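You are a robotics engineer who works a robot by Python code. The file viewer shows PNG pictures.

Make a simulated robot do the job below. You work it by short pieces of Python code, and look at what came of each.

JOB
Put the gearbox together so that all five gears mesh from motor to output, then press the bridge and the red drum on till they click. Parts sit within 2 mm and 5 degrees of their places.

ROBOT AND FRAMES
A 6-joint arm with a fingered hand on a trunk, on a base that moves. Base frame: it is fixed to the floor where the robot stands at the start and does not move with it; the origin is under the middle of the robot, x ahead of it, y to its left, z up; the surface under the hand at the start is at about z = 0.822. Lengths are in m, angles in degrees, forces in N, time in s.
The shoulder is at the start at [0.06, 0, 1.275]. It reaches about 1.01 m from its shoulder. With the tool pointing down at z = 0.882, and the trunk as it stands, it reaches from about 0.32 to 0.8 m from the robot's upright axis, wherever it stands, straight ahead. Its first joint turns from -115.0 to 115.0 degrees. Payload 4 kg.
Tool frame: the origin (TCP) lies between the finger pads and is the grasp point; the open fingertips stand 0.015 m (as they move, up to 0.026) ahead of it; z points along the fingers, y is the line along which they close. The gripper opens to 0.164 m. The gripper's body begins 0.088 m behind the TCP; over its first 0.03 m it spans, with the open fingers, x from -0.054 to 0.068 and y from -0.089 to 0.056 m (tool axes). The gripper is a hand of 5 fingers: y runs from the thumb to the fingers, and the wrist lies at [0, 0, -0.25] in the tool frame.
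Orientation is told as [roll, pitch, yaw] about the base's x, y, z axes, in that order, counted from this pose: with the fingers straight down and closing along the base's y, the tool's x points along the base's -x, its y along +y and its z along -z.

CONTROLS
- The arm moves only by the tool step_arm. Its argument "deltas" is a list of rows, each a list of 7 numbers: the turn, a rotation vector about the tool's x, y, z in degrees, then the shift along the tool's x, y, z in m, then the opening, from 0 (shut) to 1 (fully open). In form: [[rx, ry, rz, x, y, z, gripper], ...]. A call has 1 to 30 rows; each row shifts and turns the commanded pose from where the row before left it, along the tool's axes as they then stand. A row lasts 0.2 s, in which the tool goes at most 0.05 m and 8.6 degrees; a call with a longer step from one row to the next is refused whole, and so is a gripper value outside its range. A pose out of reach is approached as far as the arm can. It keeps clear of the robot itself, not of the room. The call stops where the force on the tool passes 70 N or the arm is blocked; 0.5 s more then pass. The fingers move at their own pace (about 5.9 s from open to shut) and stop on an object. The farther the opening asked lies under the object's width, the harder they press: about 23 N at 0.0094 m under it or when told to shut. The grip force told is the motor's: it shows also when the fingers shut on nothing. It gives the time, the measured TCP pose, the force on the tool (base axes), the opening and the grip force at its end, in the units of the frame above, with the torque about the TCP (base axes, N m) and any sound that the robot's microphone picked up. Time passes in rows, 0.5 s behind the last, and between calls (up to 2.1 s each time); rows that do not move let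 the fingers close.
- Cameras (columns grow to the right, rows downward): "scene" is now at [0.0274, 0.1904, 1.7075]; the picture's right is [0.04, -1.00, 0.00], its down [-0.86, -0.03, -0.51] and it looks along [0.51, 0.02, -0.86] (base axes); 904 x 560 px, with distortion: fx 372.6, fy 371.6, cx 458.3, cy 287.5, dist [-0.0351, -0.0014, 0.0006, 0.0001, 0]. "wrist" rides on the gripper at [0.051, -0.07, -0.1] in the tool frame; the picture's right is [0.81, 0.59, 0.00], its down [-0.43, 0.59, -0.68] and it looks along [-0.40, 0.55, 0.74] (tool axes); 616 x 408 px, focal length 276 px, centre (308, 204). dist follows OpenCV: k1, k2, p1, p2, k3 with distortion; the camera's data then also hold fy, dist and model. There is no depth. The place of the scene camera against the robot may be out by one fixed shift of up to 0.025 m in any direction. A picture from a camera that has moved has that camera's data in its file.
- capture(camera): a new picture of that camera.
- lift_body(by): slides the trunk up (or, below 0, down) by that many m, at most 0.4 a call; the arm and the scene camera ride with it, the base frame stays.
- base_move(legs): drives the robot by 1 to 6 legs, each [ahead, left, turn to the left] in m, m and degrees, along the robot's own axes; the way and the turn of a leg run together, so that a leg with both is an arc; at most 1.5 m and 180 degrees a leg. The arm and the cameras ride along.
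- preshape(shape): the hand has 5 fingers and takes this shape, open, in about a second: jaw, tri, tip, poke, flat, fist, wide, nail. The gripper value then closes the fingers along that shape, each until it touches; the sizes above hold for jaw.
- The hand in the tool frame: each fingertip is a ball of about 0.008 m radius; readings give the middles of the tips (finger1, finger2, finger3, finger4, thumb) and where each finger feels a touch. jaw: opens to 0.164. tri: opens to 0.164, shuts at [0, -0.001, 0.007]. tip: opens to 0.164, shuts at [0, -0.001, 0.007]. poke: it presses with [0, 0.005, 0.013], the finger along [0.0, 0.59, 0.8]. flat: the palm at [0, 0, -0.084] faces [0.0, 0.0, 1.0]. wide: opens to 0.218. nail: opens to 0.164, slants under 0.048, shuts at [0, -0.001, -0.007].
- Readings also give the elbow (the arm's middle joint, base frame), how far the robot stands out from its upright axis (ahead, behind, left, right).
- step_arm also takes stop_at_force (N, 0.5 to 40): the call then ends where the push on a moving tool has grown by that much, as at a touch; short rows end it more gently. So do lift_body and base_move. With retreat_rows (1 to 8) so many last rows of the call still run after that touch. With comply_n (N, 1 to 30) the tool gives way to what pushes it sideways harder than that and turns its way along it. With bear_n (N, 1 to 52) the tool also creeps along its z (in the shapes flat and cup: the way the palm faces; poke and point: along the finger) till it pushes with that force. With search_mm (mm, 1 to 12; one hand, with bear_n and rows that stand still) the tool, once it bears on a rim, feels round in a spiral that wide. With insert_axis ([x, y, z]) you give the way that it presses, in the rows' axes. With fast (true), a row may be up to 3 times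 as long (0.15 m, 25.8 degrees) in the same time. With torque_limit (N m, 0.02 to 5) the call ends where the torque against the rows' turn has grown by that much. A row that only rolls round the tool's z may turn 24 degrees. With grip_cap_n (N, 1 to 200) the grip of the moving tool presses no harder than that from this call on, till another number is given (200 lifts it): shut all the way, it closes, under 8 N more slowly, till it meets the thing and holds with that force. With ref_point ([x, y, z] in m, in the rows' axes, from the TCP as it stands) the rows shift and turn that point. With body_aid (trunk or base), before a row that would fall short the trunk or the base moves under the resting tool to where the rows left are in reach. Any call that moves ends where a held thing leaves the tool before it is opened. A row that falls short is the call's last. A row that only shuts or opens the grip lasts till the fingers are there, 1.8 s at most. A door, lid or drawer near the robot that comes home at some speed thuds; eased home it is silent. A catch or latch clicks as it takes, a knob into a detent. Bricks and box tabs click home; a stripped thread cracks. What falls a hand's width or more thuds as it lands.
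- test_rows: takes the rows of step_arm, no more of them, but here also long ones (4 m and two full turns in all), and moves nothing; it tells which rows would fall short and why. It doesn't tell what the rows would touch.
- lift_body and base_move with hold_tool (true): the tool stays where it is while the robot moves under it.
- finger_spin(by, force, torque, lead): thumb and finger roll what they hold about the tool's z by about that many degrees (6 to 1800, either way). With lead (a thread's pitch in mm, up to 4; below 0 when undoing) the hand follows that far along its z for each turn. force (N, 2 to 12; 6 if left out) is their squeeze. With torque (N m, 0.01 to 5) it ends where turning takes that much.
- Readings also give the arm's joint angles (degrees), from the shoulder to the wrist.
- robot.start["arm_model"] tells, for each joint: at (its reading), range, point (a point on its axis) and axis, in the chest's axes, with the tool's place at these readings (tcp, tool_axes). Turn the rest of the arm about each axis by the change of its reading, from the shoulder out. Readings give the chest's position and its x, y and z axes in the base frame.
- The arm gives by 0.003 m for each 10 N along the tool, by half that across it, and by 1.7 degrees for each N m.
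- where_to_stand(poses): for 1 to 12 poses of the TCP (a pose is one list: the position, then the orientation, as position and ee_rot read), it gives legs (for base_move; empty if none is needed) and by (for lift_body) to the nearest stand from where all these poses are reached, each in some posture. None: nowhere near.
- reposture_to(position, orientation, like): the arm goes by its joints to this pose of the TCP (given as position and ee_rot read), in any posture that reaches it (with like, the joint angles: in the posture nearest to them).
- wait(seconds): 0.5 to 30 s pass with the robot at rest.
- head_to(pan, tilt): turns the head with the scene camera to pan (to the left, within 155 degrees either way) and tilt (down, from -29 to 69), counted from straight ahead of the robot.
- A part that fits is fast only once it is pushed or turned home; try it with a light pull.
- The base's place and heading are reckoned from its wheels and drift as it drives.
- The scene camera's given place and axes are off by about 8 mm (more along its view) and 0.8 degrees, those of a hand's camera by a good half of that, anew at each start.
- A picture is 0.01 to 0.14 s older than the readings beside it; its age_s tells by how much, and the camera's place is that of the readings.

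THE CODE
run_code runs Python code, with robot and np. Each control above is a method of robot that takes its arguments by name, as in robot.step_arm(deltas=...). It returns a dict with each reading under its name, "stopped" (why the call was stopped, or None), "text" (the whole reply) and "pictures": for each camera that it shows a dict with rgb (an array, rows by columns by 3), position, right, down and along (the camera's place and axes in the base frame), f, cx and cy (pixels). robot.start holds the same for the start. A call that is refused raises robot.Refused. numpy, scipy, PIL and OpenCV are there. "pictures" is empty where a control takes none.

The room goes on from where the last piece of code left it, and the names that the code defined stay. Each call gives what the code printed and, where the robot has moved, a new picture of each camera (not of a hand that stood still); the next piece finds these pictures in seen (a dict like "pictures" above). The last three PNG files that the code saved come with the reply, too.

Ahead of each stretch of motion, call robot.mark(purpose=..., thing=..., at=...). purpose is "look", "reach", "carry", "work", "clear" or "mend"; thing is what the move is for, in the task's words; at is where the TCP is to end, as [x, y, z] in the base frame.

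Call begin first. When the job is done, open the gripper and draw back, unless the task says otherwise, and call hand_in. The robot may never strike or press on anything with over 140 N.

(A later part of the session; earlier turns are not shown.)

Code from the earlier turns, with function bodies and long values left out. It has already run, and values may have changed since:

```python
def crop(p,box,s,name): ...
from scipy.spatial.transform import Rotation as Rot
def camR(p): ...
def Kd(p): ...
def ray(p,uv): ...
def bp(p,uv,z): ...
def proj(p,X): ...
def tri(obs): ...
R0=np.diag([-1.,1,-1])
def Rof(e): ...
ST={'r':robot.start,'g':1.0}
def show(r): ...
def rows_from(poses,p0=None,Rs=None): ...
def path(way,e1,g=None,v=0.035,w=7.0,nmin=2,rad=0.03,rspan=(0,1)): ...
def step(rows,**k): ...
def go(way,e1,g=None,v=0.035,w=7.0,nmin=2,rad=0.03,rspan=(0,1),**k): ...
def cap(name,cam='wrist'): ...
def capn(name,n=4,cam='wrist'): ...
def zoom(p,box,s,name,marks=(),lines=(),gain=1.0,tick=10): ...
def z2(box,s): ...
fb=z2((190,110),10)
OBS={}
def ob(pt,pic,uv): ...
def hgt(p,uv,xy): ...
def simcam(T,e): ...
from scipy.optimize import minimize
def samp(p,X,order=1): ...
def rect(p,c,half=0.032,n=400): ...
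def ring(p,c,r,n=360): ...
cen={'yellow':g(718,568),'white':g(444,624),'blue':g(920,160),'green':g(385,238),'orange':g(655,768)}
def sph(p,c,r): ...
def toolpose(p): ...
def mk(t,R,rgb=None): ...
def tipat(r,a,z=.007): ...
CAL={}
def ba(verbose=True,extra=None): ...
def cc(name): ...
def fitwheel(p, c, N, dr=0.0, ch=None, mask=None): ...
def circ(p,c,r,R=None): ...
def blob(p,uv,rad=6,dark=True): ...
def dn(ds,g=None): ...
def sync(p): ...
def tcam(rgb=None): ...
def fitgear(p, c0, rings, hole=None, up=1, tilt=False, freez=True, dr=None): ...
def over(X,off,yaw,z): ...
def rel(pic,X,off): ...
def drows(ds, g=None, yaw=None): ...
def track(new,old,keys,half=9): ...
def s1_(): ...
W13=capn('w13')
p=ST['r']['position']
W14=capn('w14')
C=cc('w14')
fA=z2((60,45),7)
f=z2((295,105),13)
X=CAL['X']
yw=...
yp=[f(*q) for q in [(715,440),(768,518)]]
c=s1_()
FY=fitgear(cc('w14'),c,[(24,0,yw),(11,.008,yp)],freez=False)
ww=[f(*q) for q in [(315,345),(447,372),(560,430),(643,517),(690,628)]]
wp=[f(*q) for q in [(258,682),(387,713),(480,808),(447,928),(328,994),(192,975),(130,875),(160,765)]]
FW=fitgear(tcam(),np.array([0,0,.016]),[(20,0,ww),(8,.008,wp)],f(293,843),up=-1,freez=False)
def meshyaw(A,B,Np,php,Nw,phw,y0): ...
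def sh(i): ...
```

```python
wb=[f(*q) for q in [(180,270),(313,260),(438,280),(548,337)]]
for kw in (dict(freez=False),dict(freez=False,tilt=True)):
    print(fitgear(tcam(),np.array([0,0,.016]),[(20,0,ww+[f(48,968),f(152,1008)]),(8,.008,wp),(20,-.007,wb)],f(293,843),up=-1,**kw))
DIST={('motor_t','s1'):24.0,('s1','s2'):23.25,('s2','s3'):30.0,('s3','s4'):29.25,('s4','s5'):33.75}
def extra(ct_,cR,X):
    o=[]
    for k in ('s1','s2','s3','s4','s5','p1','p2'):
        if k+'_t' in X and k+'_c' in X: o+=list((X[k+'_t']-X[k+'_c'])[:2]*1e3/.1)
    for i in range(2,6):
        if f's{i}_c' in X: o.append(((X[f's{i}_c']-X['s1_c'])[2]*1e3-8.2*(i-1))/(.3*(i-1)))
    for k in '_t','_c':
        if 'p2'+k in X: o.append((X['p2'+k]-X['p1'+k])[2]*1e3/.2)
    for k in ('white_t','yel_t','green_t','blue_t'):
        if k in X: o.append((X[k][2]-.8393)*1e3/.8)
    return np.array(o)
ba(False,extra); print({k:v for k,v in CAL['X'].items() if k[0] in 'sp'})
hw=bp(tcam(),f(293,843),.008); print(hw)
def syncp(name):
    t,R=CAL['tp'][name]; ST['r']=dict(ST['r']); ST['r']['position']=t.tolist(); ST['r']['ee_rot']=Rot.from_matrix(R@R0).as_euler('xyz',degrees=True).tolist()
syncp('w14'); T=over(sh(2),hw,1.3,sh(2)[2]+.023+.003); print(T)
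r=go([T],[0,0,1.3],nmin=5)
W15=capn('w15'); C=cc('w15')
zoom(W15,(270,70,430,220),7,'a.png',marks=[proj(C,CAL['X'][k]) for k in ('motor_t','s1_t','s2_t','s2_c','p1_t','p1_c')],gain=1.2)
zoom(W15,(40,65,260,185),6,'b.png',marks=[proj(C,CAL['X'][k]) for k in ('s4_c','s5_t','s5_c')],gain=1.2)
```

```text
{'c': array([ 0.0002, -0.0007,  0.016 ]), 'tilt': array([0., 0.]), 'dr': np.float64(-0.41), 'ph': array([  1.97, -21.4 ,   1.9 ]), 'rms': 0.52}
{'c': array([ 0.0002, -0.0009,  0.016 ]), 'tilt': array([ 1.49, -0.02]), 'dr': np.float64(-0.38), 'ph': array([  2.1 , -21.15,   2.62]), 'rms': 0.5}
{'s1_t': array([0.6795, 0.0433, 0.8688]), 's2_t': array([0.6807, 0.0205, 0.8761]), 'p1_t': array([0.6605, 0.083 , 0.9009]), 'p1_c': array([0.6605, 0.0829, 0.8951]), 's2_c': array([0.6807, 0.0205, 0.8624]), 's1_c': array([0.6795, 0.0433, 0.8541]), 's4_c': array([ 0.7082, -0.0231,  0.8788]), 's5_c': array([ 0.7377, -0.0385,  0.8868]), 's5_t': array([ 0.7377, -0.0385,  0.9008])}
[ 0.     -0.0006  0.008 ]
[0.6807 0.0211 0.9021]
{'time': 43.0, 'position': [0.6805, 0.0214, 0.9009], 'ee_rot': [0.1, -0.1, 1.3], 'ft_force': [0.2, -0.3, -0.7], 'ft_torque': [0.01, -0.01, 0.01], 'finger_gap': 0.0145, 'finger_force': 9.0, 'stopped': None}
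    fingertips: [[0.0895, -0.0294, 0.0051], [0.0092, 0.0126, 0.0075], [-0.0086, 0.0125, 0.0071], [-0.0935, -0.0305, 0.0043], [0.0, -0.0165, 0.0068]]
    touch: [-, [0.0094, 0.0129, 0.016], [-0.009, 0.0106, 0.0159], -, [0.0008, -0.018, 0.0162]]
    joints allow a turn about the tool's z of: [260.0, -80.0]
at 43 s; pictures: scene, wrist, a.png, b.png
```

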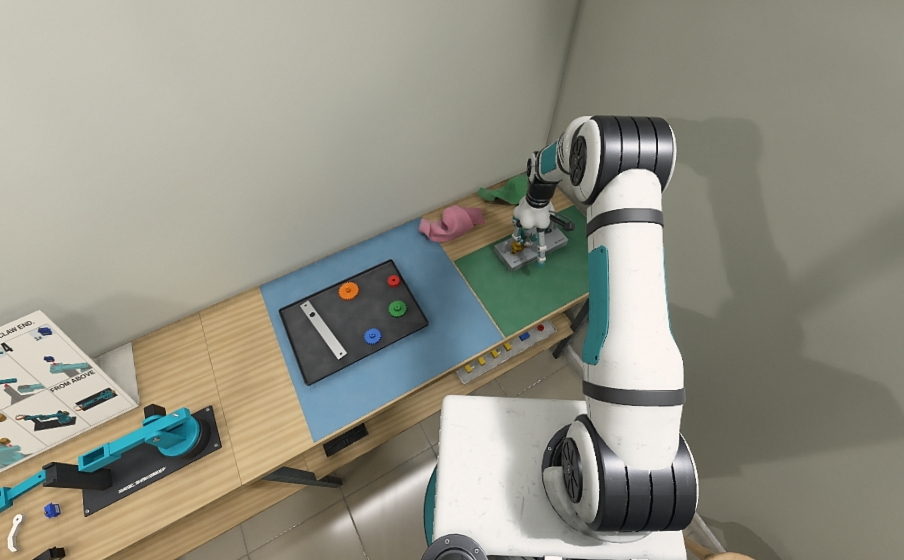

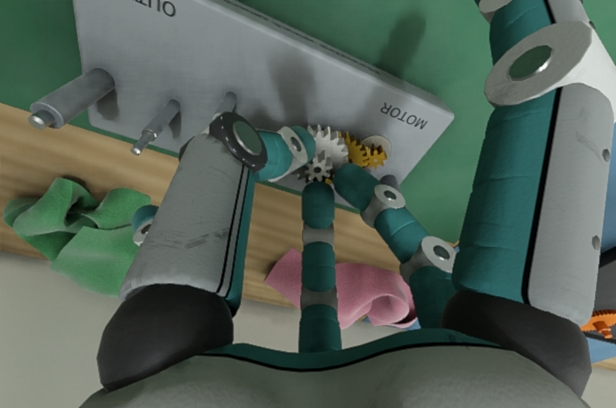

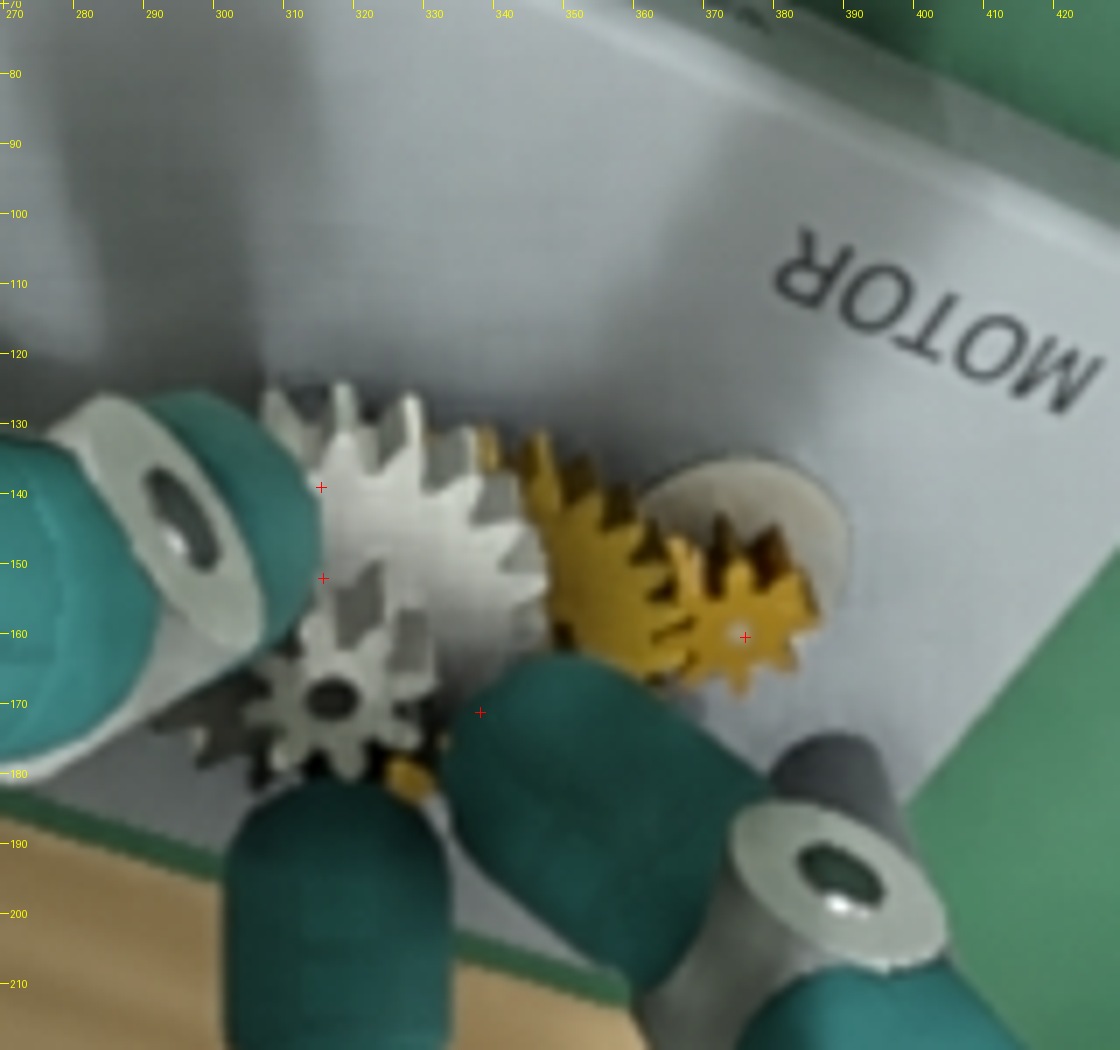

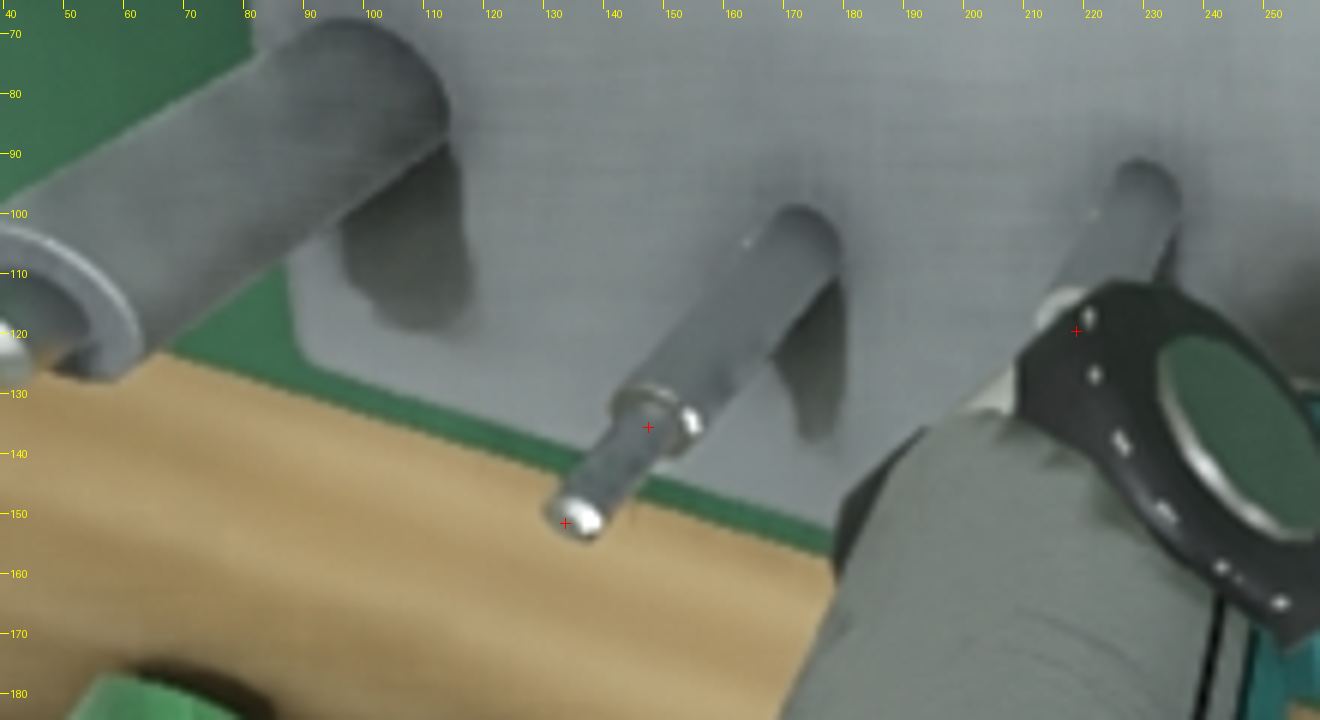

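```python
f=z2((270,70),7); fB=z2((40,65),6)
ob('motor_t','w15',f(738,635)); ob('s5_c','w15',fB(658,420)); ob('s5_t','w15',fB(571,522))
ob('O1','w15',f(881,306)); ob('O2','w15',f(995,357))
for k in('O1','O2'): CAL['X'][k]=bp(cc('w15'),OBS[k]['w15'],0.851)
for k,z in(('p2_c',.8951),('p2_t',.9009)): CAL['X'][k]=bp(cc('w14'),OBS[k]['w14'],z)
print(track('w15','w14',['p2_c','p2_t']))
for a in ('w14','w10','w9','w8','w7','w1','w0'): print(a,track(a,'w15',['O1','O2'],half=8))
ba(False,extra); print({k:v for k,v in CAL['X'].items() if k[0] in 'spOm'})
print(rel('w15',sh(2),[hw[0]+.0002,hw[1]-.0001,.023]))
print(rel('w10',sh(1),bp(tcam(),OBS['s1_t']['w10'],.008)))
```

```text
{'p2_c': (array([ 43.27, 115.08]), 0.93), 'p2_t': (array([ 34.54, 121.87]), 0.85)}
w14 {'O1': (array([392.12,  93.9 ]), 0.97), 'O2': (array([407.3 , 100.56]), 0.99)}
w10 {'O1': (array([307.16,  64.98]), 0.91), 'O2': (array([330.29,  48.98]), 0.96)}
w9 {'O1': (array([308.55,  54.44]), 0.91), 'O2': (array([329.85,  39.62]), 0.97)}
w8 {'O1': (array([304.69,  51.12]), 0.91), 'O2': (array([325.48,  36.15]), 0.97)}
w7 {'O1': (array([298.15,  35.66]), 0.89), 'O2': (array([315.21,  21.29]), 0.98)}
w1 {'O1': (array([391.43,  95.06]), 0.63), 'O2': (array([406.05,  94.85]), 0.82)}
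w0 {'O1': (array([228.31, 108.42]), 0.59), 'O2': (array([237.96, 111.78]), 0.85)}
{'motor_t': array([0.6587, 0.0544, 0.8613]), 's1_t': array([0.6797, 0.0434, 0.8684]), 's2_t': array([0.6808, 0.0205, 0.8757]), 'p1_t': array([0.6606, 0.0832, 0.9006]), 'p1_c': array([0.6606, 0.0831, 0.8947]), 's2_c': array([0.6808, 0.0205, 0.8619]), 's1_c': array([0.6797, 0.0434, 0.8537]), 's4_c': array([ 0.7084, -0.0232,  0.8783]), 's5_c': array([ 0.738 , -0.0385,  0.8859]), 's5_t': array([ 0.738 , -0.0385,  0.9004]), 'p2_c': array([ 0.7586, -0.0699,  0.8947]), 'p2_t': array([ 0.7586, -0.0699,  0.9006]), 'O1': array([0.6364, 0.0386, 0.8511]), 'O2': array([0.6303, 0.0484, 0.851 ])}
[ 0.001   0.0003 -0.002 ]
[-0.0001  0.0001  0.    ]
at 43 s; pictures: none, as the robot has not moved
```

```python
r=step(drows([(.85,.3,-.4)]+[(0,0,-1)]*21),stop_at_force=4)
W16=capn('w16'); print(track('w16','w15',['O1','O2','s5_t','s5_c'])); ba(False,extra)
print(rel('w16',sh(2),[hw[0],hw[1],.023]))
zoom(W16,(270,100,410,220),8,'a.png',gain=1.2)
```

```text
{'time': 47.3, 'position': [0.6805, 0.0212, 0.8871], 'ee_rot': [0.1, 0.0, 1.3], 'ft_force': [-0.9, -0.2, 0.4], 'ft_torque': [0.08, 0.04, 0.01], 'finger_gap': 0.0145, 'finger_force': 9.0, 'stopped': "stopped in row 19: the force on the tool changed by as much as was asked; the commanded pose now lies on the row's line, as far along as the tool got"}
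    fingertips: [[0.0895, -0.0294, 0.0051], [0.0102, 0.0132, 0.0072], [-0.0086, 0.0125, 0.0071], [-0.0935, -0.0305, 0.0043], [0.0, -0.0165, 0.0068]]
    touch: [-, [0.01, 0.0126, 0.0164], [-0.0087, 0.0107, 0.0157], -, [0.001, -0.0175, 0.016]]
    joints allow a turn about the tool's z of: [260.0, -80.0]
    stopped in row 19: the force on the tool changed by as much as was asked; the commanded pose now lies on the row's line, as far along as the tool got
{'O1': (array([403.58, 123.82]), 0.97), 'O2': (array([421.13, 131.39]), 0.99), 's5_t': (array([118.05, 169.74]), 0.76), 's5_c': (array([135.89, 149.6 ]), 0.59)}
[-0.0005  0.      0.0127]
at 47 s; pictures: scene, wrist, a.png
```

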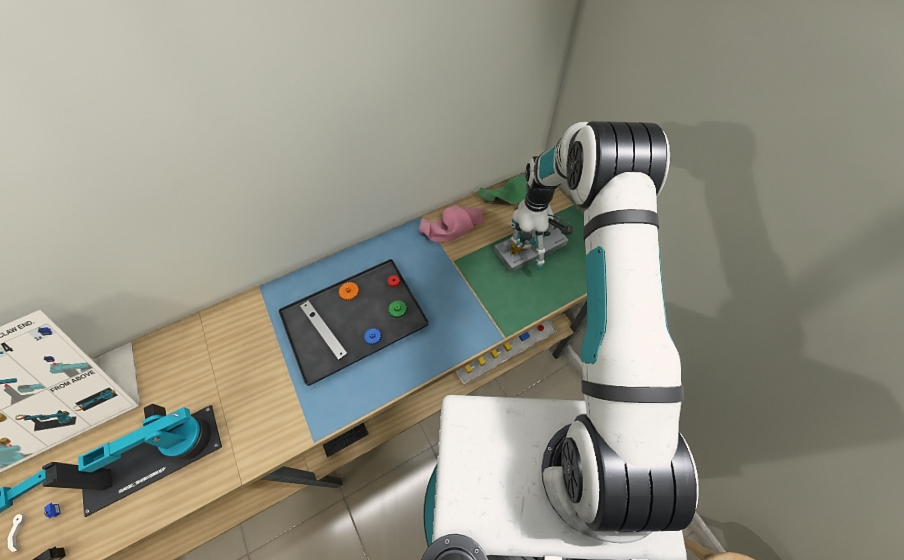

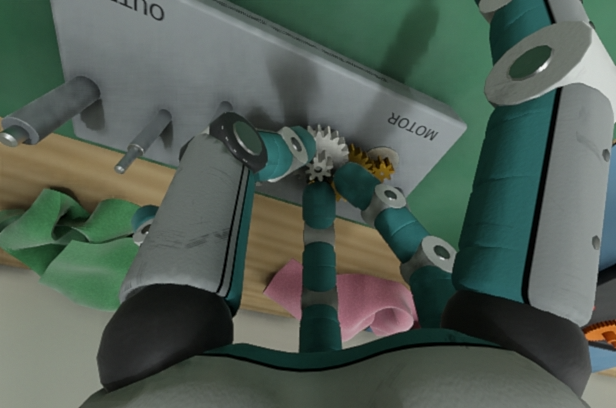

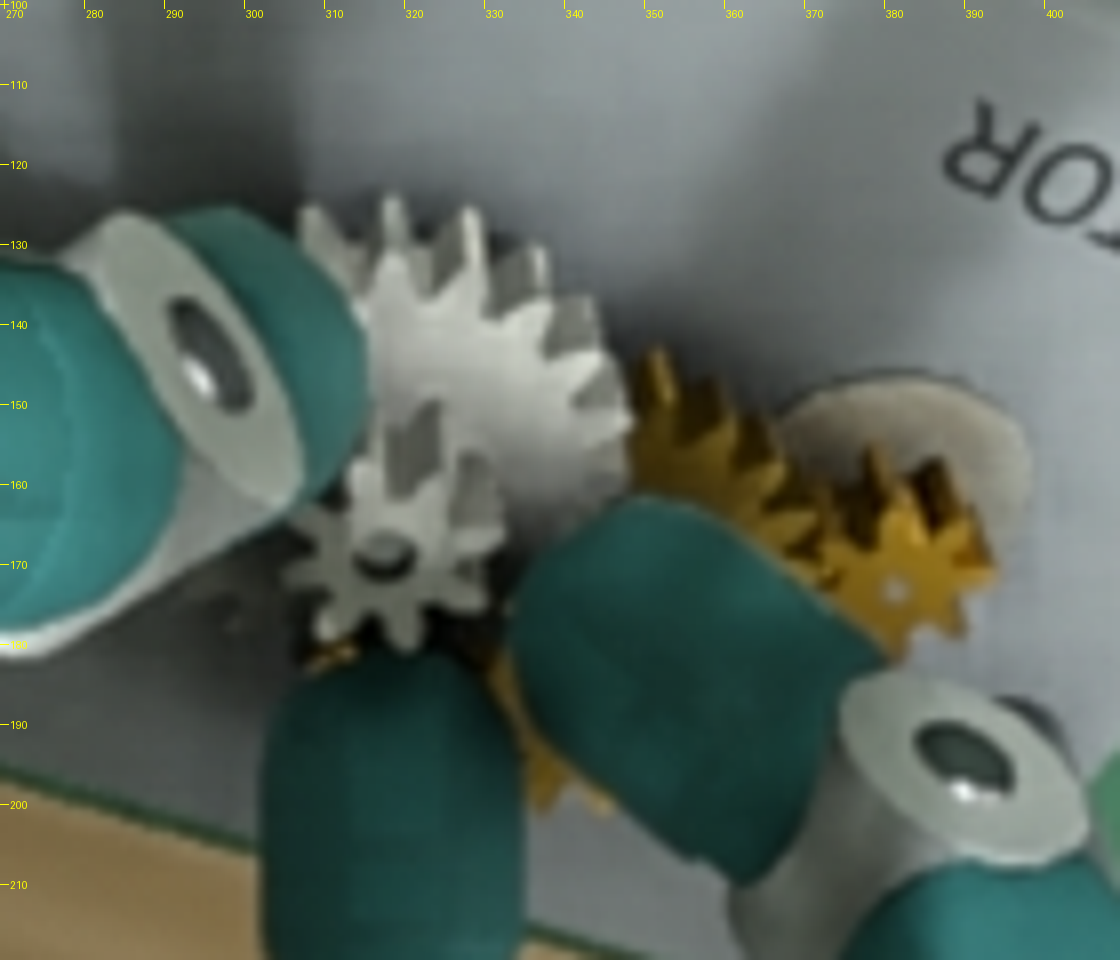

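```python
ob('motor_t','w16',z2((270,100),8)(897,591)); ba(False,extra)
def wheelxy(pic,uv,N,z=0.8315,mask=None):
    C=cc(pic); c=bp(C,uv,z); f_=fitwheel(C,c,N,-.3,mask=mask)
    o=minimize(lambda x:-abs(f_(np.r_[x,0])),[.5,.5],method='Nelder-Mead',options=dict(xatol=.01,fatol=.01)); return c+np.r_[o.x,0]*1e-3,np.degrees(np.angle(f_(np.r_[o.x,0])))/N
GG,gph=wheelxy('w2',cen['green'],32); BB,bph=wheelxy('w2',cen['blue'],28); print(GG,gph,BB,bph,wheelxy('w2',cen['white'],20))
robot.mark(purpose='clear',thing='white gear',at=[0.681,0.021,0.945])
r=step(dn([0,0,-1],g=0.0255/0.164))
robot.mark(purpose='reach',thing='green gear',at=[float(GG[0]),float(GG[1]),0.847])
p=ST['r']['position']
r=go([[p[0],p[1],0.945],[GG[0],GG[1],0.93],[GG[0],GG[1],0.868]],[0,0,5],rad=0.04,rspan=(.1,.9))
W17=capn('w17'); C=cc('w17'); print(toolpose(W17)[0])
zoom(W17,(250,80,390,220),8,'a.png',marks=[proj(C,GG+[0,0,.008])])
S=capn('s17',3,'scene'); zoom(S,(485,205,585,280),10,'b.png',gain=1.2)
```

```text
[0.4732 0.3712 0.8315] -4.170959969890278 [0.39   0.426  0.8315] -4.541349376397757 (array([0.5296, 0.4422, 0.8315]), np.float64(1.0803568279902804))
{'time': 48.6, 'position': [0.6806, 0.0219, 0.886], 'ee_rot': [0.1, -0.1, 1.3], 'ft_force': [-0.5, -0.1, -0.6], 'ft_torque': [0.01, 0.02, -0.01], 'finger_gap': 0.027, 'finger_force': 0.0, 'stopped': None}
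    fingertips: [[0.1105, -0.0359, -0.0082], [0.0125, 0.0175, 0.0061], [-0.0116, 0.0174, 0.006], [-0.113, -0.0371, -0.0112], [0.0007, -0.021, 0.0061]]
    joints allow a turn about the tool's z of: [260.0, -80.0]
{'time': 52.3, 'position': [0.4733, 0.3704, 0.8679], 'ee_rot': [0.0, 0.1, 5.2], 'ft_force': [-0.6, -0.3, 0.9], 'ft_torque': [0.01, -0.01, -0.02], 'finger_gap': 0.027, 'finger_force': 0.1, 'stopped': None}
    fingertips: [[0.1105, -0.0359, -0.0082], [0.0125, 0.0175, 0.0061], [-0.0116, 0.0174, 0.006], [-0.113, -0.0371, -0.0112], [0.0007, -0.021, 0.0061]]
    joints allow a turn about the tool's z of: [220.0, -120.0]
[0.4732 0.3702 0.8682]
at 52 s; pictures: scene, wrist, a.png, b.png
```

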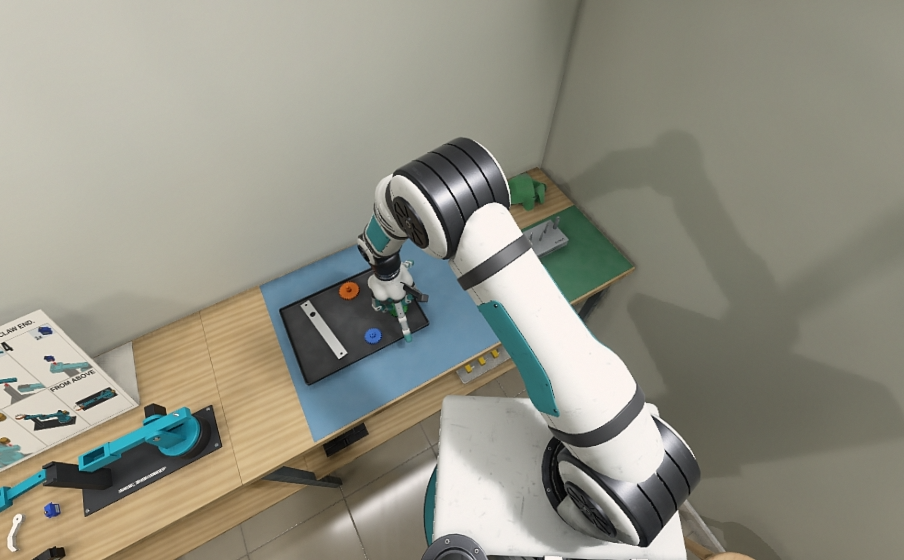

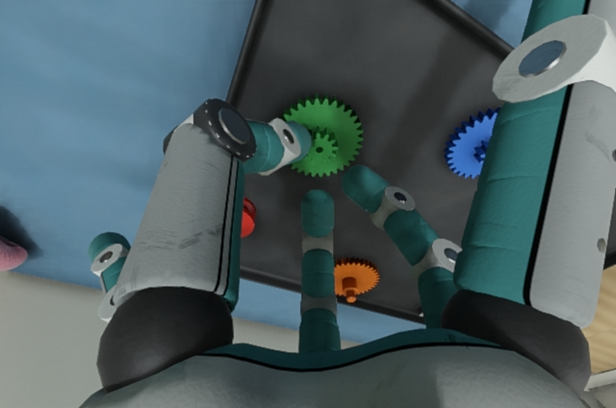

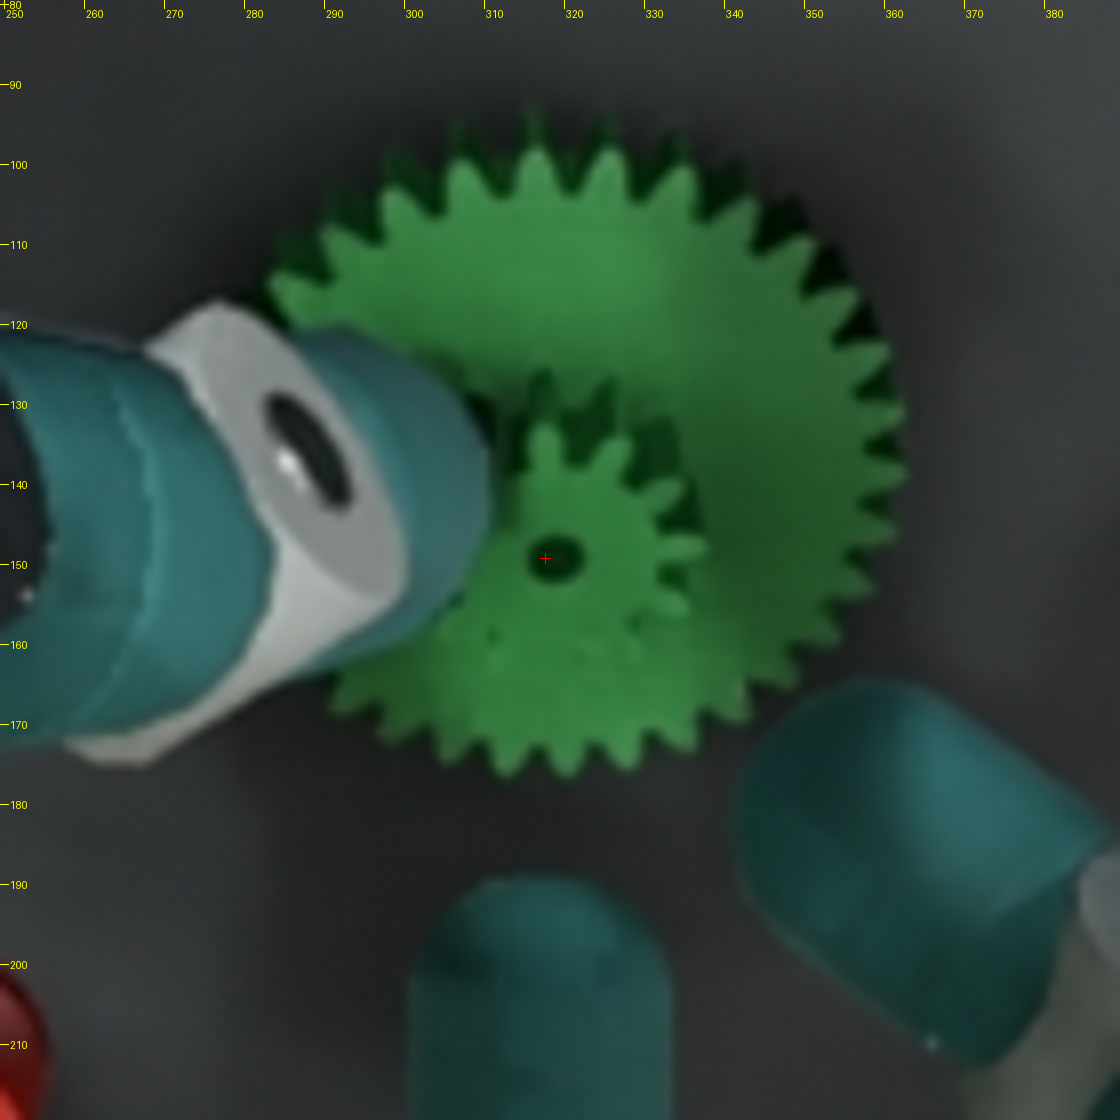

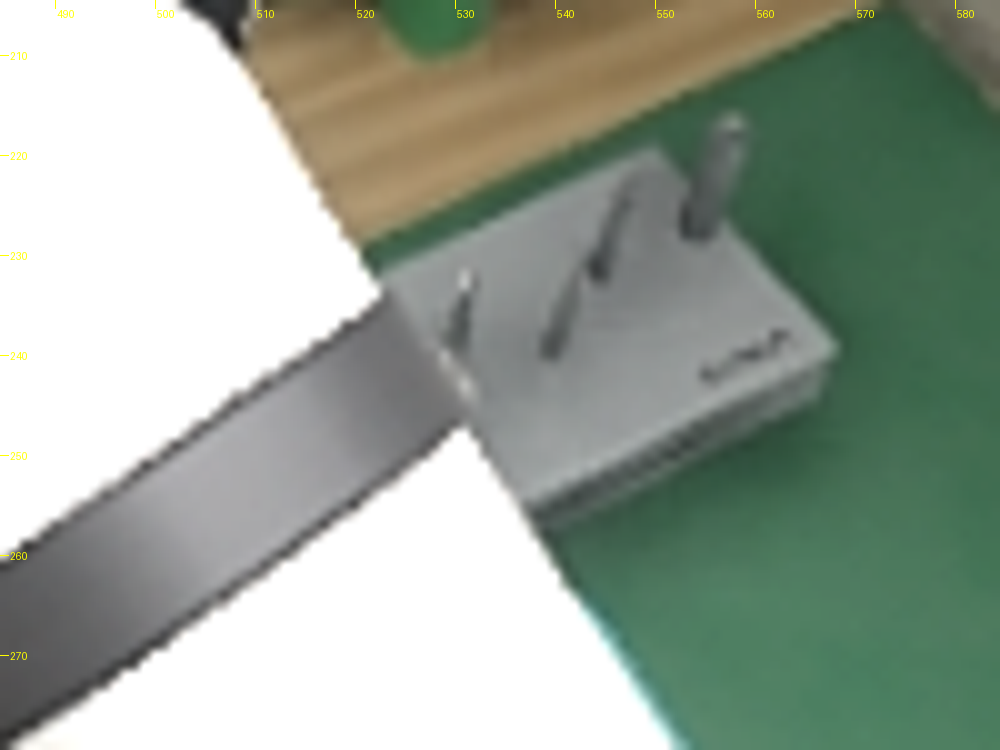

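```python
f=z2((250,80),8)
wt=[f(*q) for q in [(270,276),(322,226),(387,185),(459,158),(536,146),(613,147),(688,165),(756,197),(814,239),(860,291),(891,349),(905,410),(907,473),(895,534),(873,590),(839,641),(798,686),(747,723),(690,751),(629,770),(567,778),(506,777),(444,764),(383,742),(333,711)]]
pt=[f(*q) for q in [(545,425),(625,437),(683,482),(706,546),(687,608)]]
h=blob(W17,f(555,559),5)
FG0=fitgear(cc('w17'),GG,[(32,0,wt),(11,.008,pt)],h,freez=False); print(FG0, fitgear(cc('w17'),GG,[(32,0,wt),(11,.008,pt)],h,dr=.1))
d=(FG0['c']-toolpose(W17)[0])*1e3; print(d)
assert np.linalg.norm(d[:2])<3
r=step(drows([(d[0]/2,d[1]/2,-4),(d[0]/2,d[1]/2,-5),(0,0,-5),(0,0,-3),(0,0,-1.2)]+[(0,0,-.8)]*10),stop_at_force=2.2)
r=step(dn([-0.9,-0.5,0,0],g=0),grip_cap_n=9)
W18=capn('w18'); print(blob(W18,(318,170),6))
zoom(W18,(250,100,390,240),8,'a.png',gain=1.3)
```

```text
{'c': array([0.4724, 0.3713, 0.8315]), 'tilt': array([-0., -0.]), 'dr': np.float64(0.04), 'ph': array([ -4.43, -12.81]), 'rms': 0.43} {'c': array([0.4726, 0.3717, 0.8308]), 'tilt': array([-0., -0.]), 'dr': np.float64(0.1), 'ph': array([ -4.43, -12.87]), 'rms': 0.42}
[ -0.7652   1.0959 -36.7046]
{'time': 54.9, 'position': [0.4721, 0.3714, 0.8482], 'ee_rot': [0.1, 0.1, 5.2], 'ft_force': [0.3, 0.2, 0.2], 'ft_torque': [0.0, 0.01, -0.03], 'finger_gap': 0.027, 'finger_force': 0.0, 'stopped': "stopped in row 10: the force on the tool changed by as much as was asked; the commanded pose now lies on the row's line, as far along as the tool got"}
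    fingertips: [[0.1105, -0.0359, -0.0082], [0.0125, 0.0175, 0.0061], [-0.0116, 0.0174, 0.006], [-0.113, -0.0371, -0.0112], [0.0007, -0.021, 0.0061]]
    touch: [-, -, [-0.0118, 0.0161, 0.0154], -, -]
    joints allow a turn about the tool's z of: [220.0, -120.0]
    stopped in row 10: the force on the tool changed by as much as was asked; the commanded pose now lies on the row's line, as far along as the tool got
{'time': 57.0, 'position': [0.472, 0.3712, 0.8523], 'ee_rot': [0.1, 0.0, 5.2], 'ft_force': [-0.5, -0.4, 6.7], 'ft_torque': [0.02, 0.0, -0.01], 'finger_gap': 0.0172, 'finger_force': 8.8, 'stopped': None}
    mean force: [-0.53, 0.4, 6.61]
    fingertips: [[0.0952, -0.0313, 0.0023], [0.0082, 0.0097, 0.0035], [-0.0079, 0.0103, 0.0043], [-0.0963, -0.032, 0.0024], [0.0006, -0.0098, 0.0043]]
    touch: [-, [0.0056, 0.0088, 0.0111], [-0.0057, 0.0091, 0.0108], -, [0.0004, -0.01, 0.0113]]
    joints allow a turn about the tool's z of: [220.0, -120.0]
(np.float64(321.1756954612006), np.float64(173.203513909224))
at 57 s; pictures: scene, wrist, a.png
```

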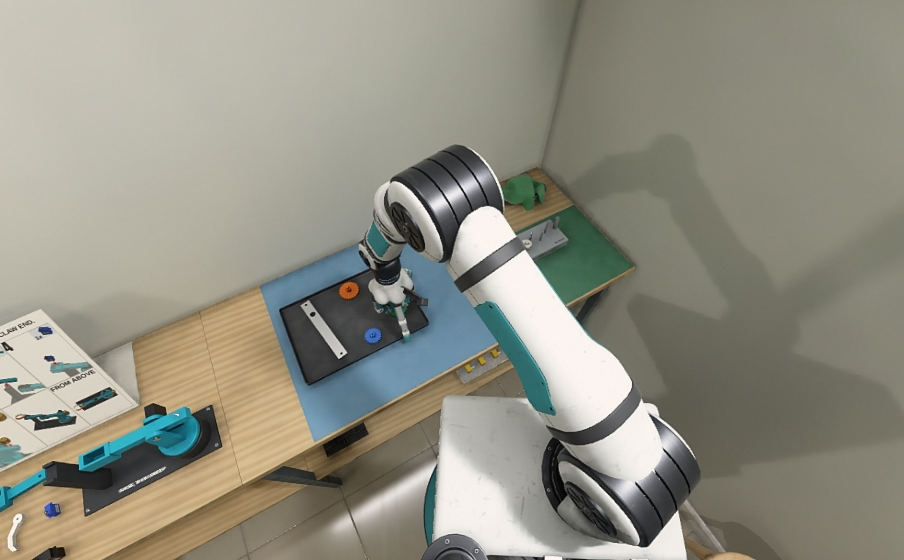

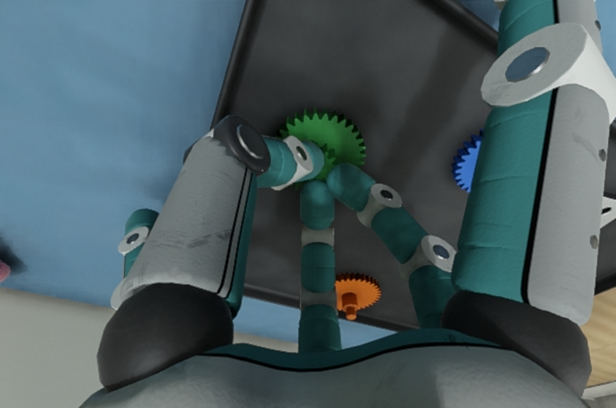

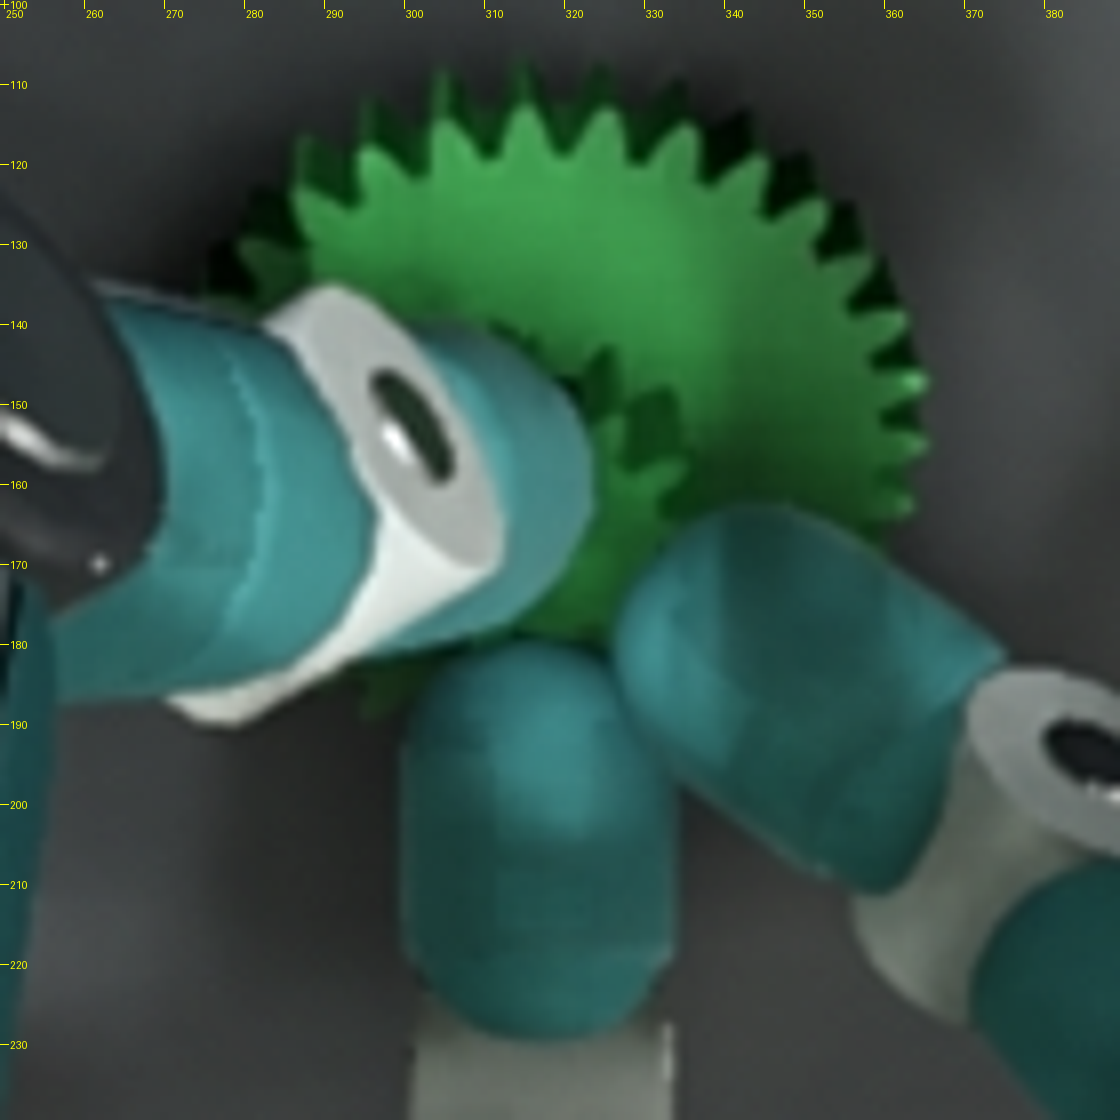

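```python
robot.mark(purpose='mend',thing='green gear',at=[0.4723,0.3713,0.847])
r=step(dn([0,0,0],g=0.0255/0.164))
r=step(dn([1,.8,.6,0,0]))
W=capn('w18a',2); print(blob(W,(318,170),6)); zoom(W,(250,100,390,240),6,'a.png',gain=1.3)
```

```text
{'time': 58.9, 'position': [0.4721, 0.3712, 0.8523], 'ee_rot': [0.1, 0.1, 5.2], 'ft_force': [-0.5, -0.5, 0.6], 'ft_torque': [-0.01, 0.02, -0.01], 'finger_gap': 0.0248, 'finger_force': 0.0, 'stopped': None}
    mean force: [-0.07, 0.21, 0.5]
    fingertips: [[0.1099, -0.0371, -0.0083], [0.0135, 0.0164, 0.0067], [-0.0119, 0.0167, 0.0067], [-0.1109, -0.0361, -0.0084], [0.0002, -0.021, 0.0075]]
    joints allow a turn about the tool's z of: [220.0, -120.0]
{'time': 60.2, 'position': [0.473, 0.3707, 0.8491], 'ee_rot': [0.0, 0.1, 5.2], 'ft_force': [-0.3, 0.6, 2.9], 'ft_torque': [-0.01, 0.05, 0.01], 'finger_gap': 0.0254, 'finger_force': 0.0, 'stopped': None}
    mean force: [-0.72, 0.07, 3.08]
    fingertips: [[0.1113, -0.036, -0.009], [0.0113, 0.0158, 0.0071], [-0.0119, 0.0167, 0.0067], [-0.1109, -0.0361, -0.0084], [0.0002, -0.021, 0.0075]]
    touch: [-, [0.0104, 0.0172, 0.0164], -, -, [0.0003, -0.0218, 0.0158]]
    joints allow a turn about the tool's z of: [220.0, -120.0]
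(np.float64(318.6279069767442), np.float64(171.48401162790697))
at 60 s; pictures: scene, wrist, a.png
```

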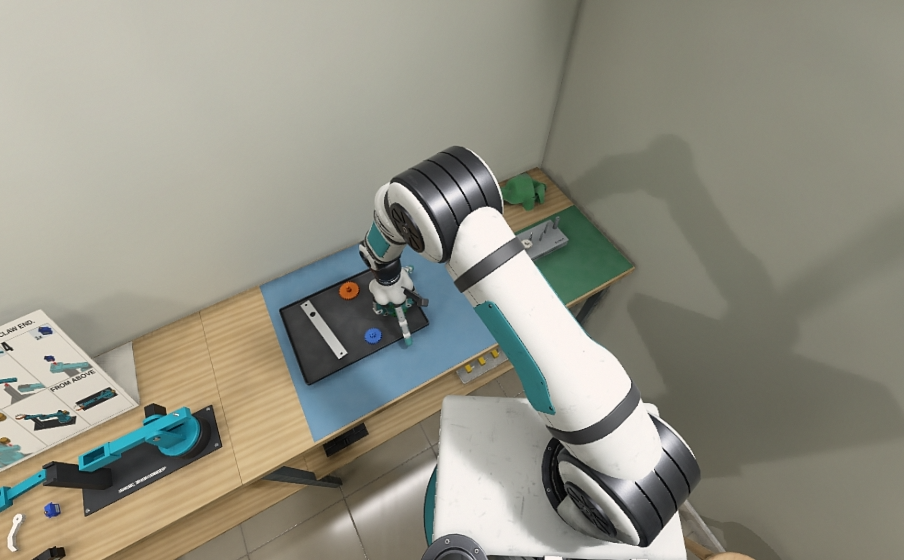

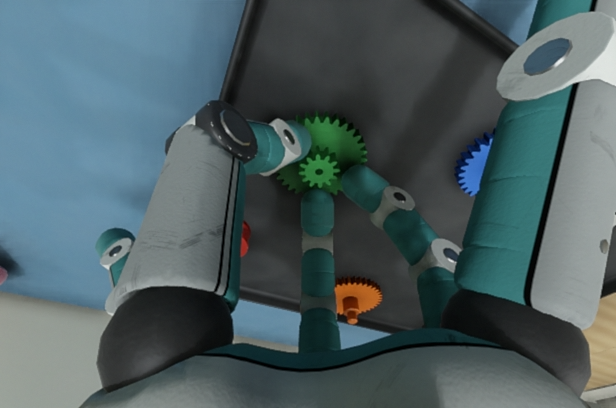

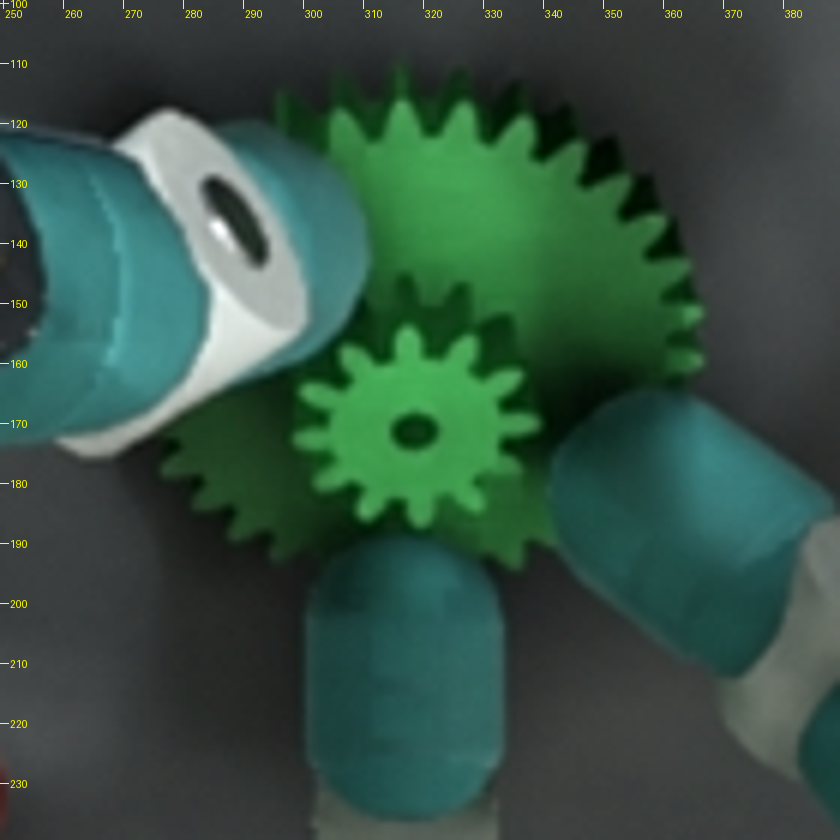

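```python
r=step(dn([0,0,0],g=0),grip_cap_n=8)
W18=capn('w18'); print(blob(W18,(318,170),6))
zoom(W18,(250,100,390,240),8,'a.png',gain=1.3)
```

```text
{'time': 61.6, 'position': [0.4732, 0.3706, 0.8487], 'ee_rot': [0.0, 0.1, 5.2], 'ft_force': [0.3, -0.3, 2.6], 'ft_torque': [0.01, 0.03, 0.03], 'finger_gap': 0.0185, 'finger_force': 8.1, 'stopped': None}
    mean force: [0.31, -0.02, 2.98]
    fingertips: [[0.0996, -0.0314, 0.0003], [0.0089, 0.0133, 0.0055], [-0.0095, 0.0109, 0.0061], [-0.1013, -0.0329, -0.0016], [-0.0005, -0.0165, 0.0064]]
    touch: [-, [0.006, 0.0079, 0.0064], [-0.0045, 0.0082, 0.0064], -, [0.0012, -0.0118, 0.0084]]
    joints allow a turn about the tool's z of: [220.0, -120.0]
(np.float64(318.1898011419571), np.float64(169.690490253987))
at 62 s; pictures: scene, wrist, a.png
```

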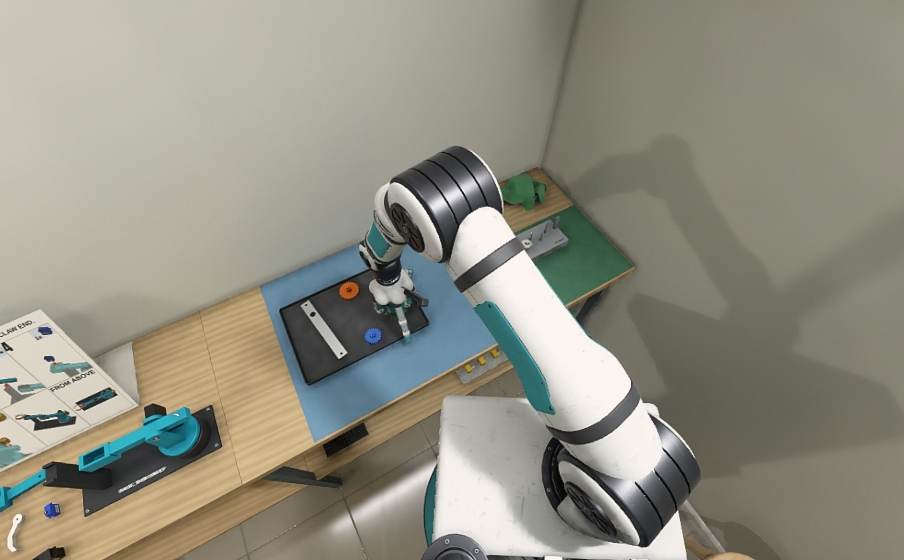

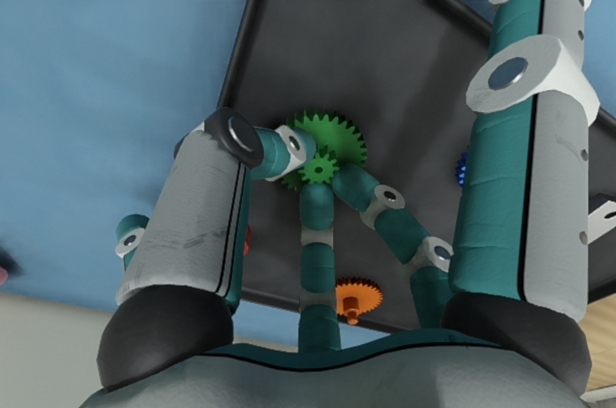

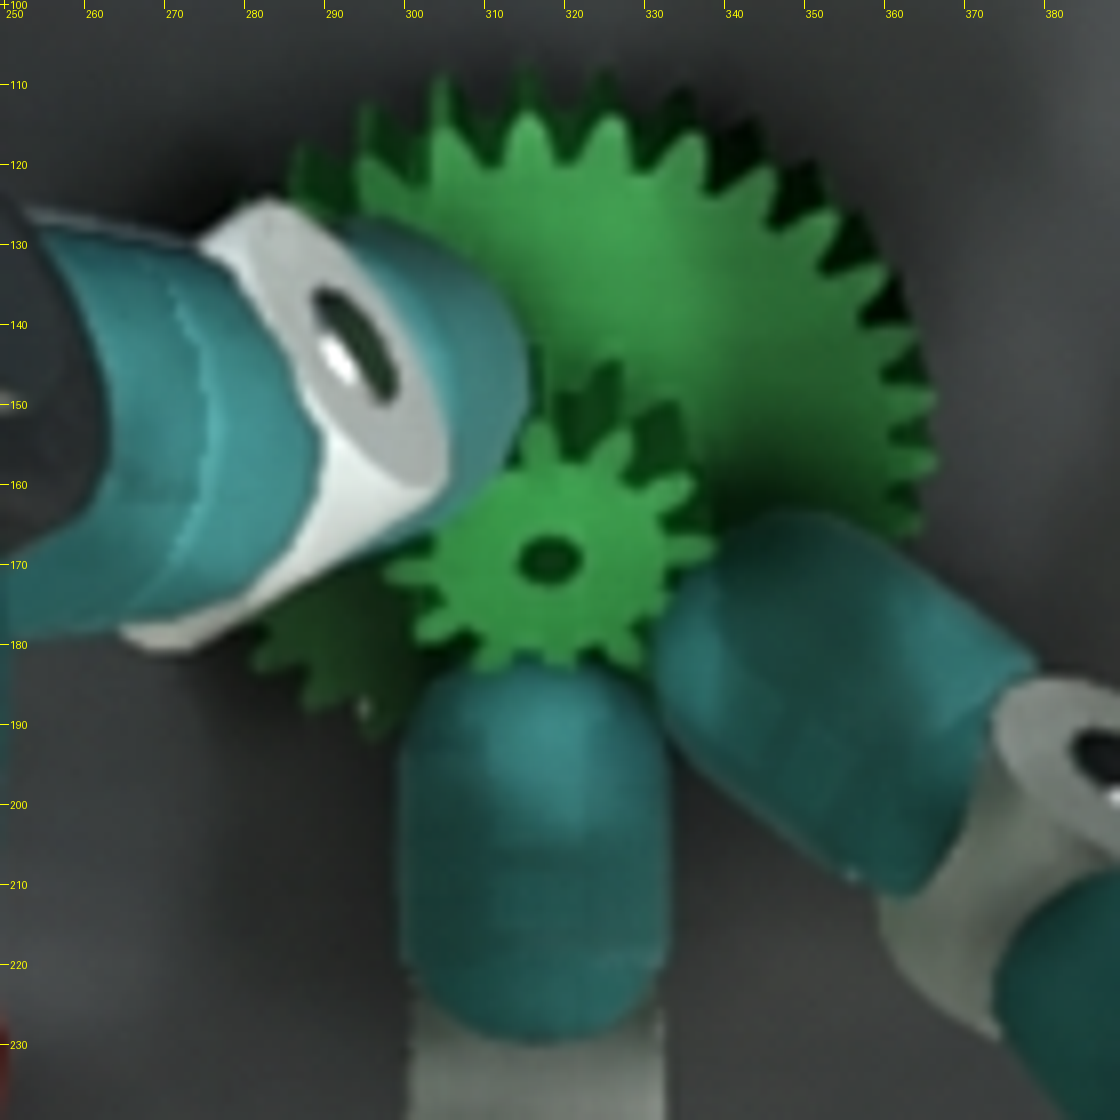

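```python
robot.mark(purpose='carry',thing='green gear',at=[0.707,0.0067,0.894])
r=step(dn([-1,-1.5,-2,-3],g=0))
W19=capn('w19'); print(blob(W19,(318,170),6))
zoom(W19,(250,100,390,240),8,'a.png',gain=1.3)
```

```text
{'time': 63.7, 'position': [0.4742, 0.3734, 0.8585], 'ee_rot': [0.1, 0.0, 5.2], 'ft_force': [0.1, 1.3, 4.7], 'ft_torque': [0.07, -0.02, -0.02], 'finger_gap': 0.0, 'finger_force': 5.8, 'stopped': 'stopped in row 4: the held thing left the tool; the commanded pose is now the measured one'}
    fingertips: [[0.1132, -0.0363, -0.0111], [0.0075, 0.0058, 0.0078], [-0.0062, 0.0048, 0.0106], [-0.1125, -0.0372, -0.0106], [-0.0002, -0.0077, 0.0068]]
    touch: [-, -, [-0.0026, 0.0043, 0.0134], -, -]
    joints allow a turn about the tool's z of: [220.0, -120.0]
    stopped in row 4: the held thing left the tool; the commanded pose is now the measured one
(np.float64(320.91014234875445), np.float64(172.39946619217082))
at 64 s; pictures: scene, wrist, a.png
```

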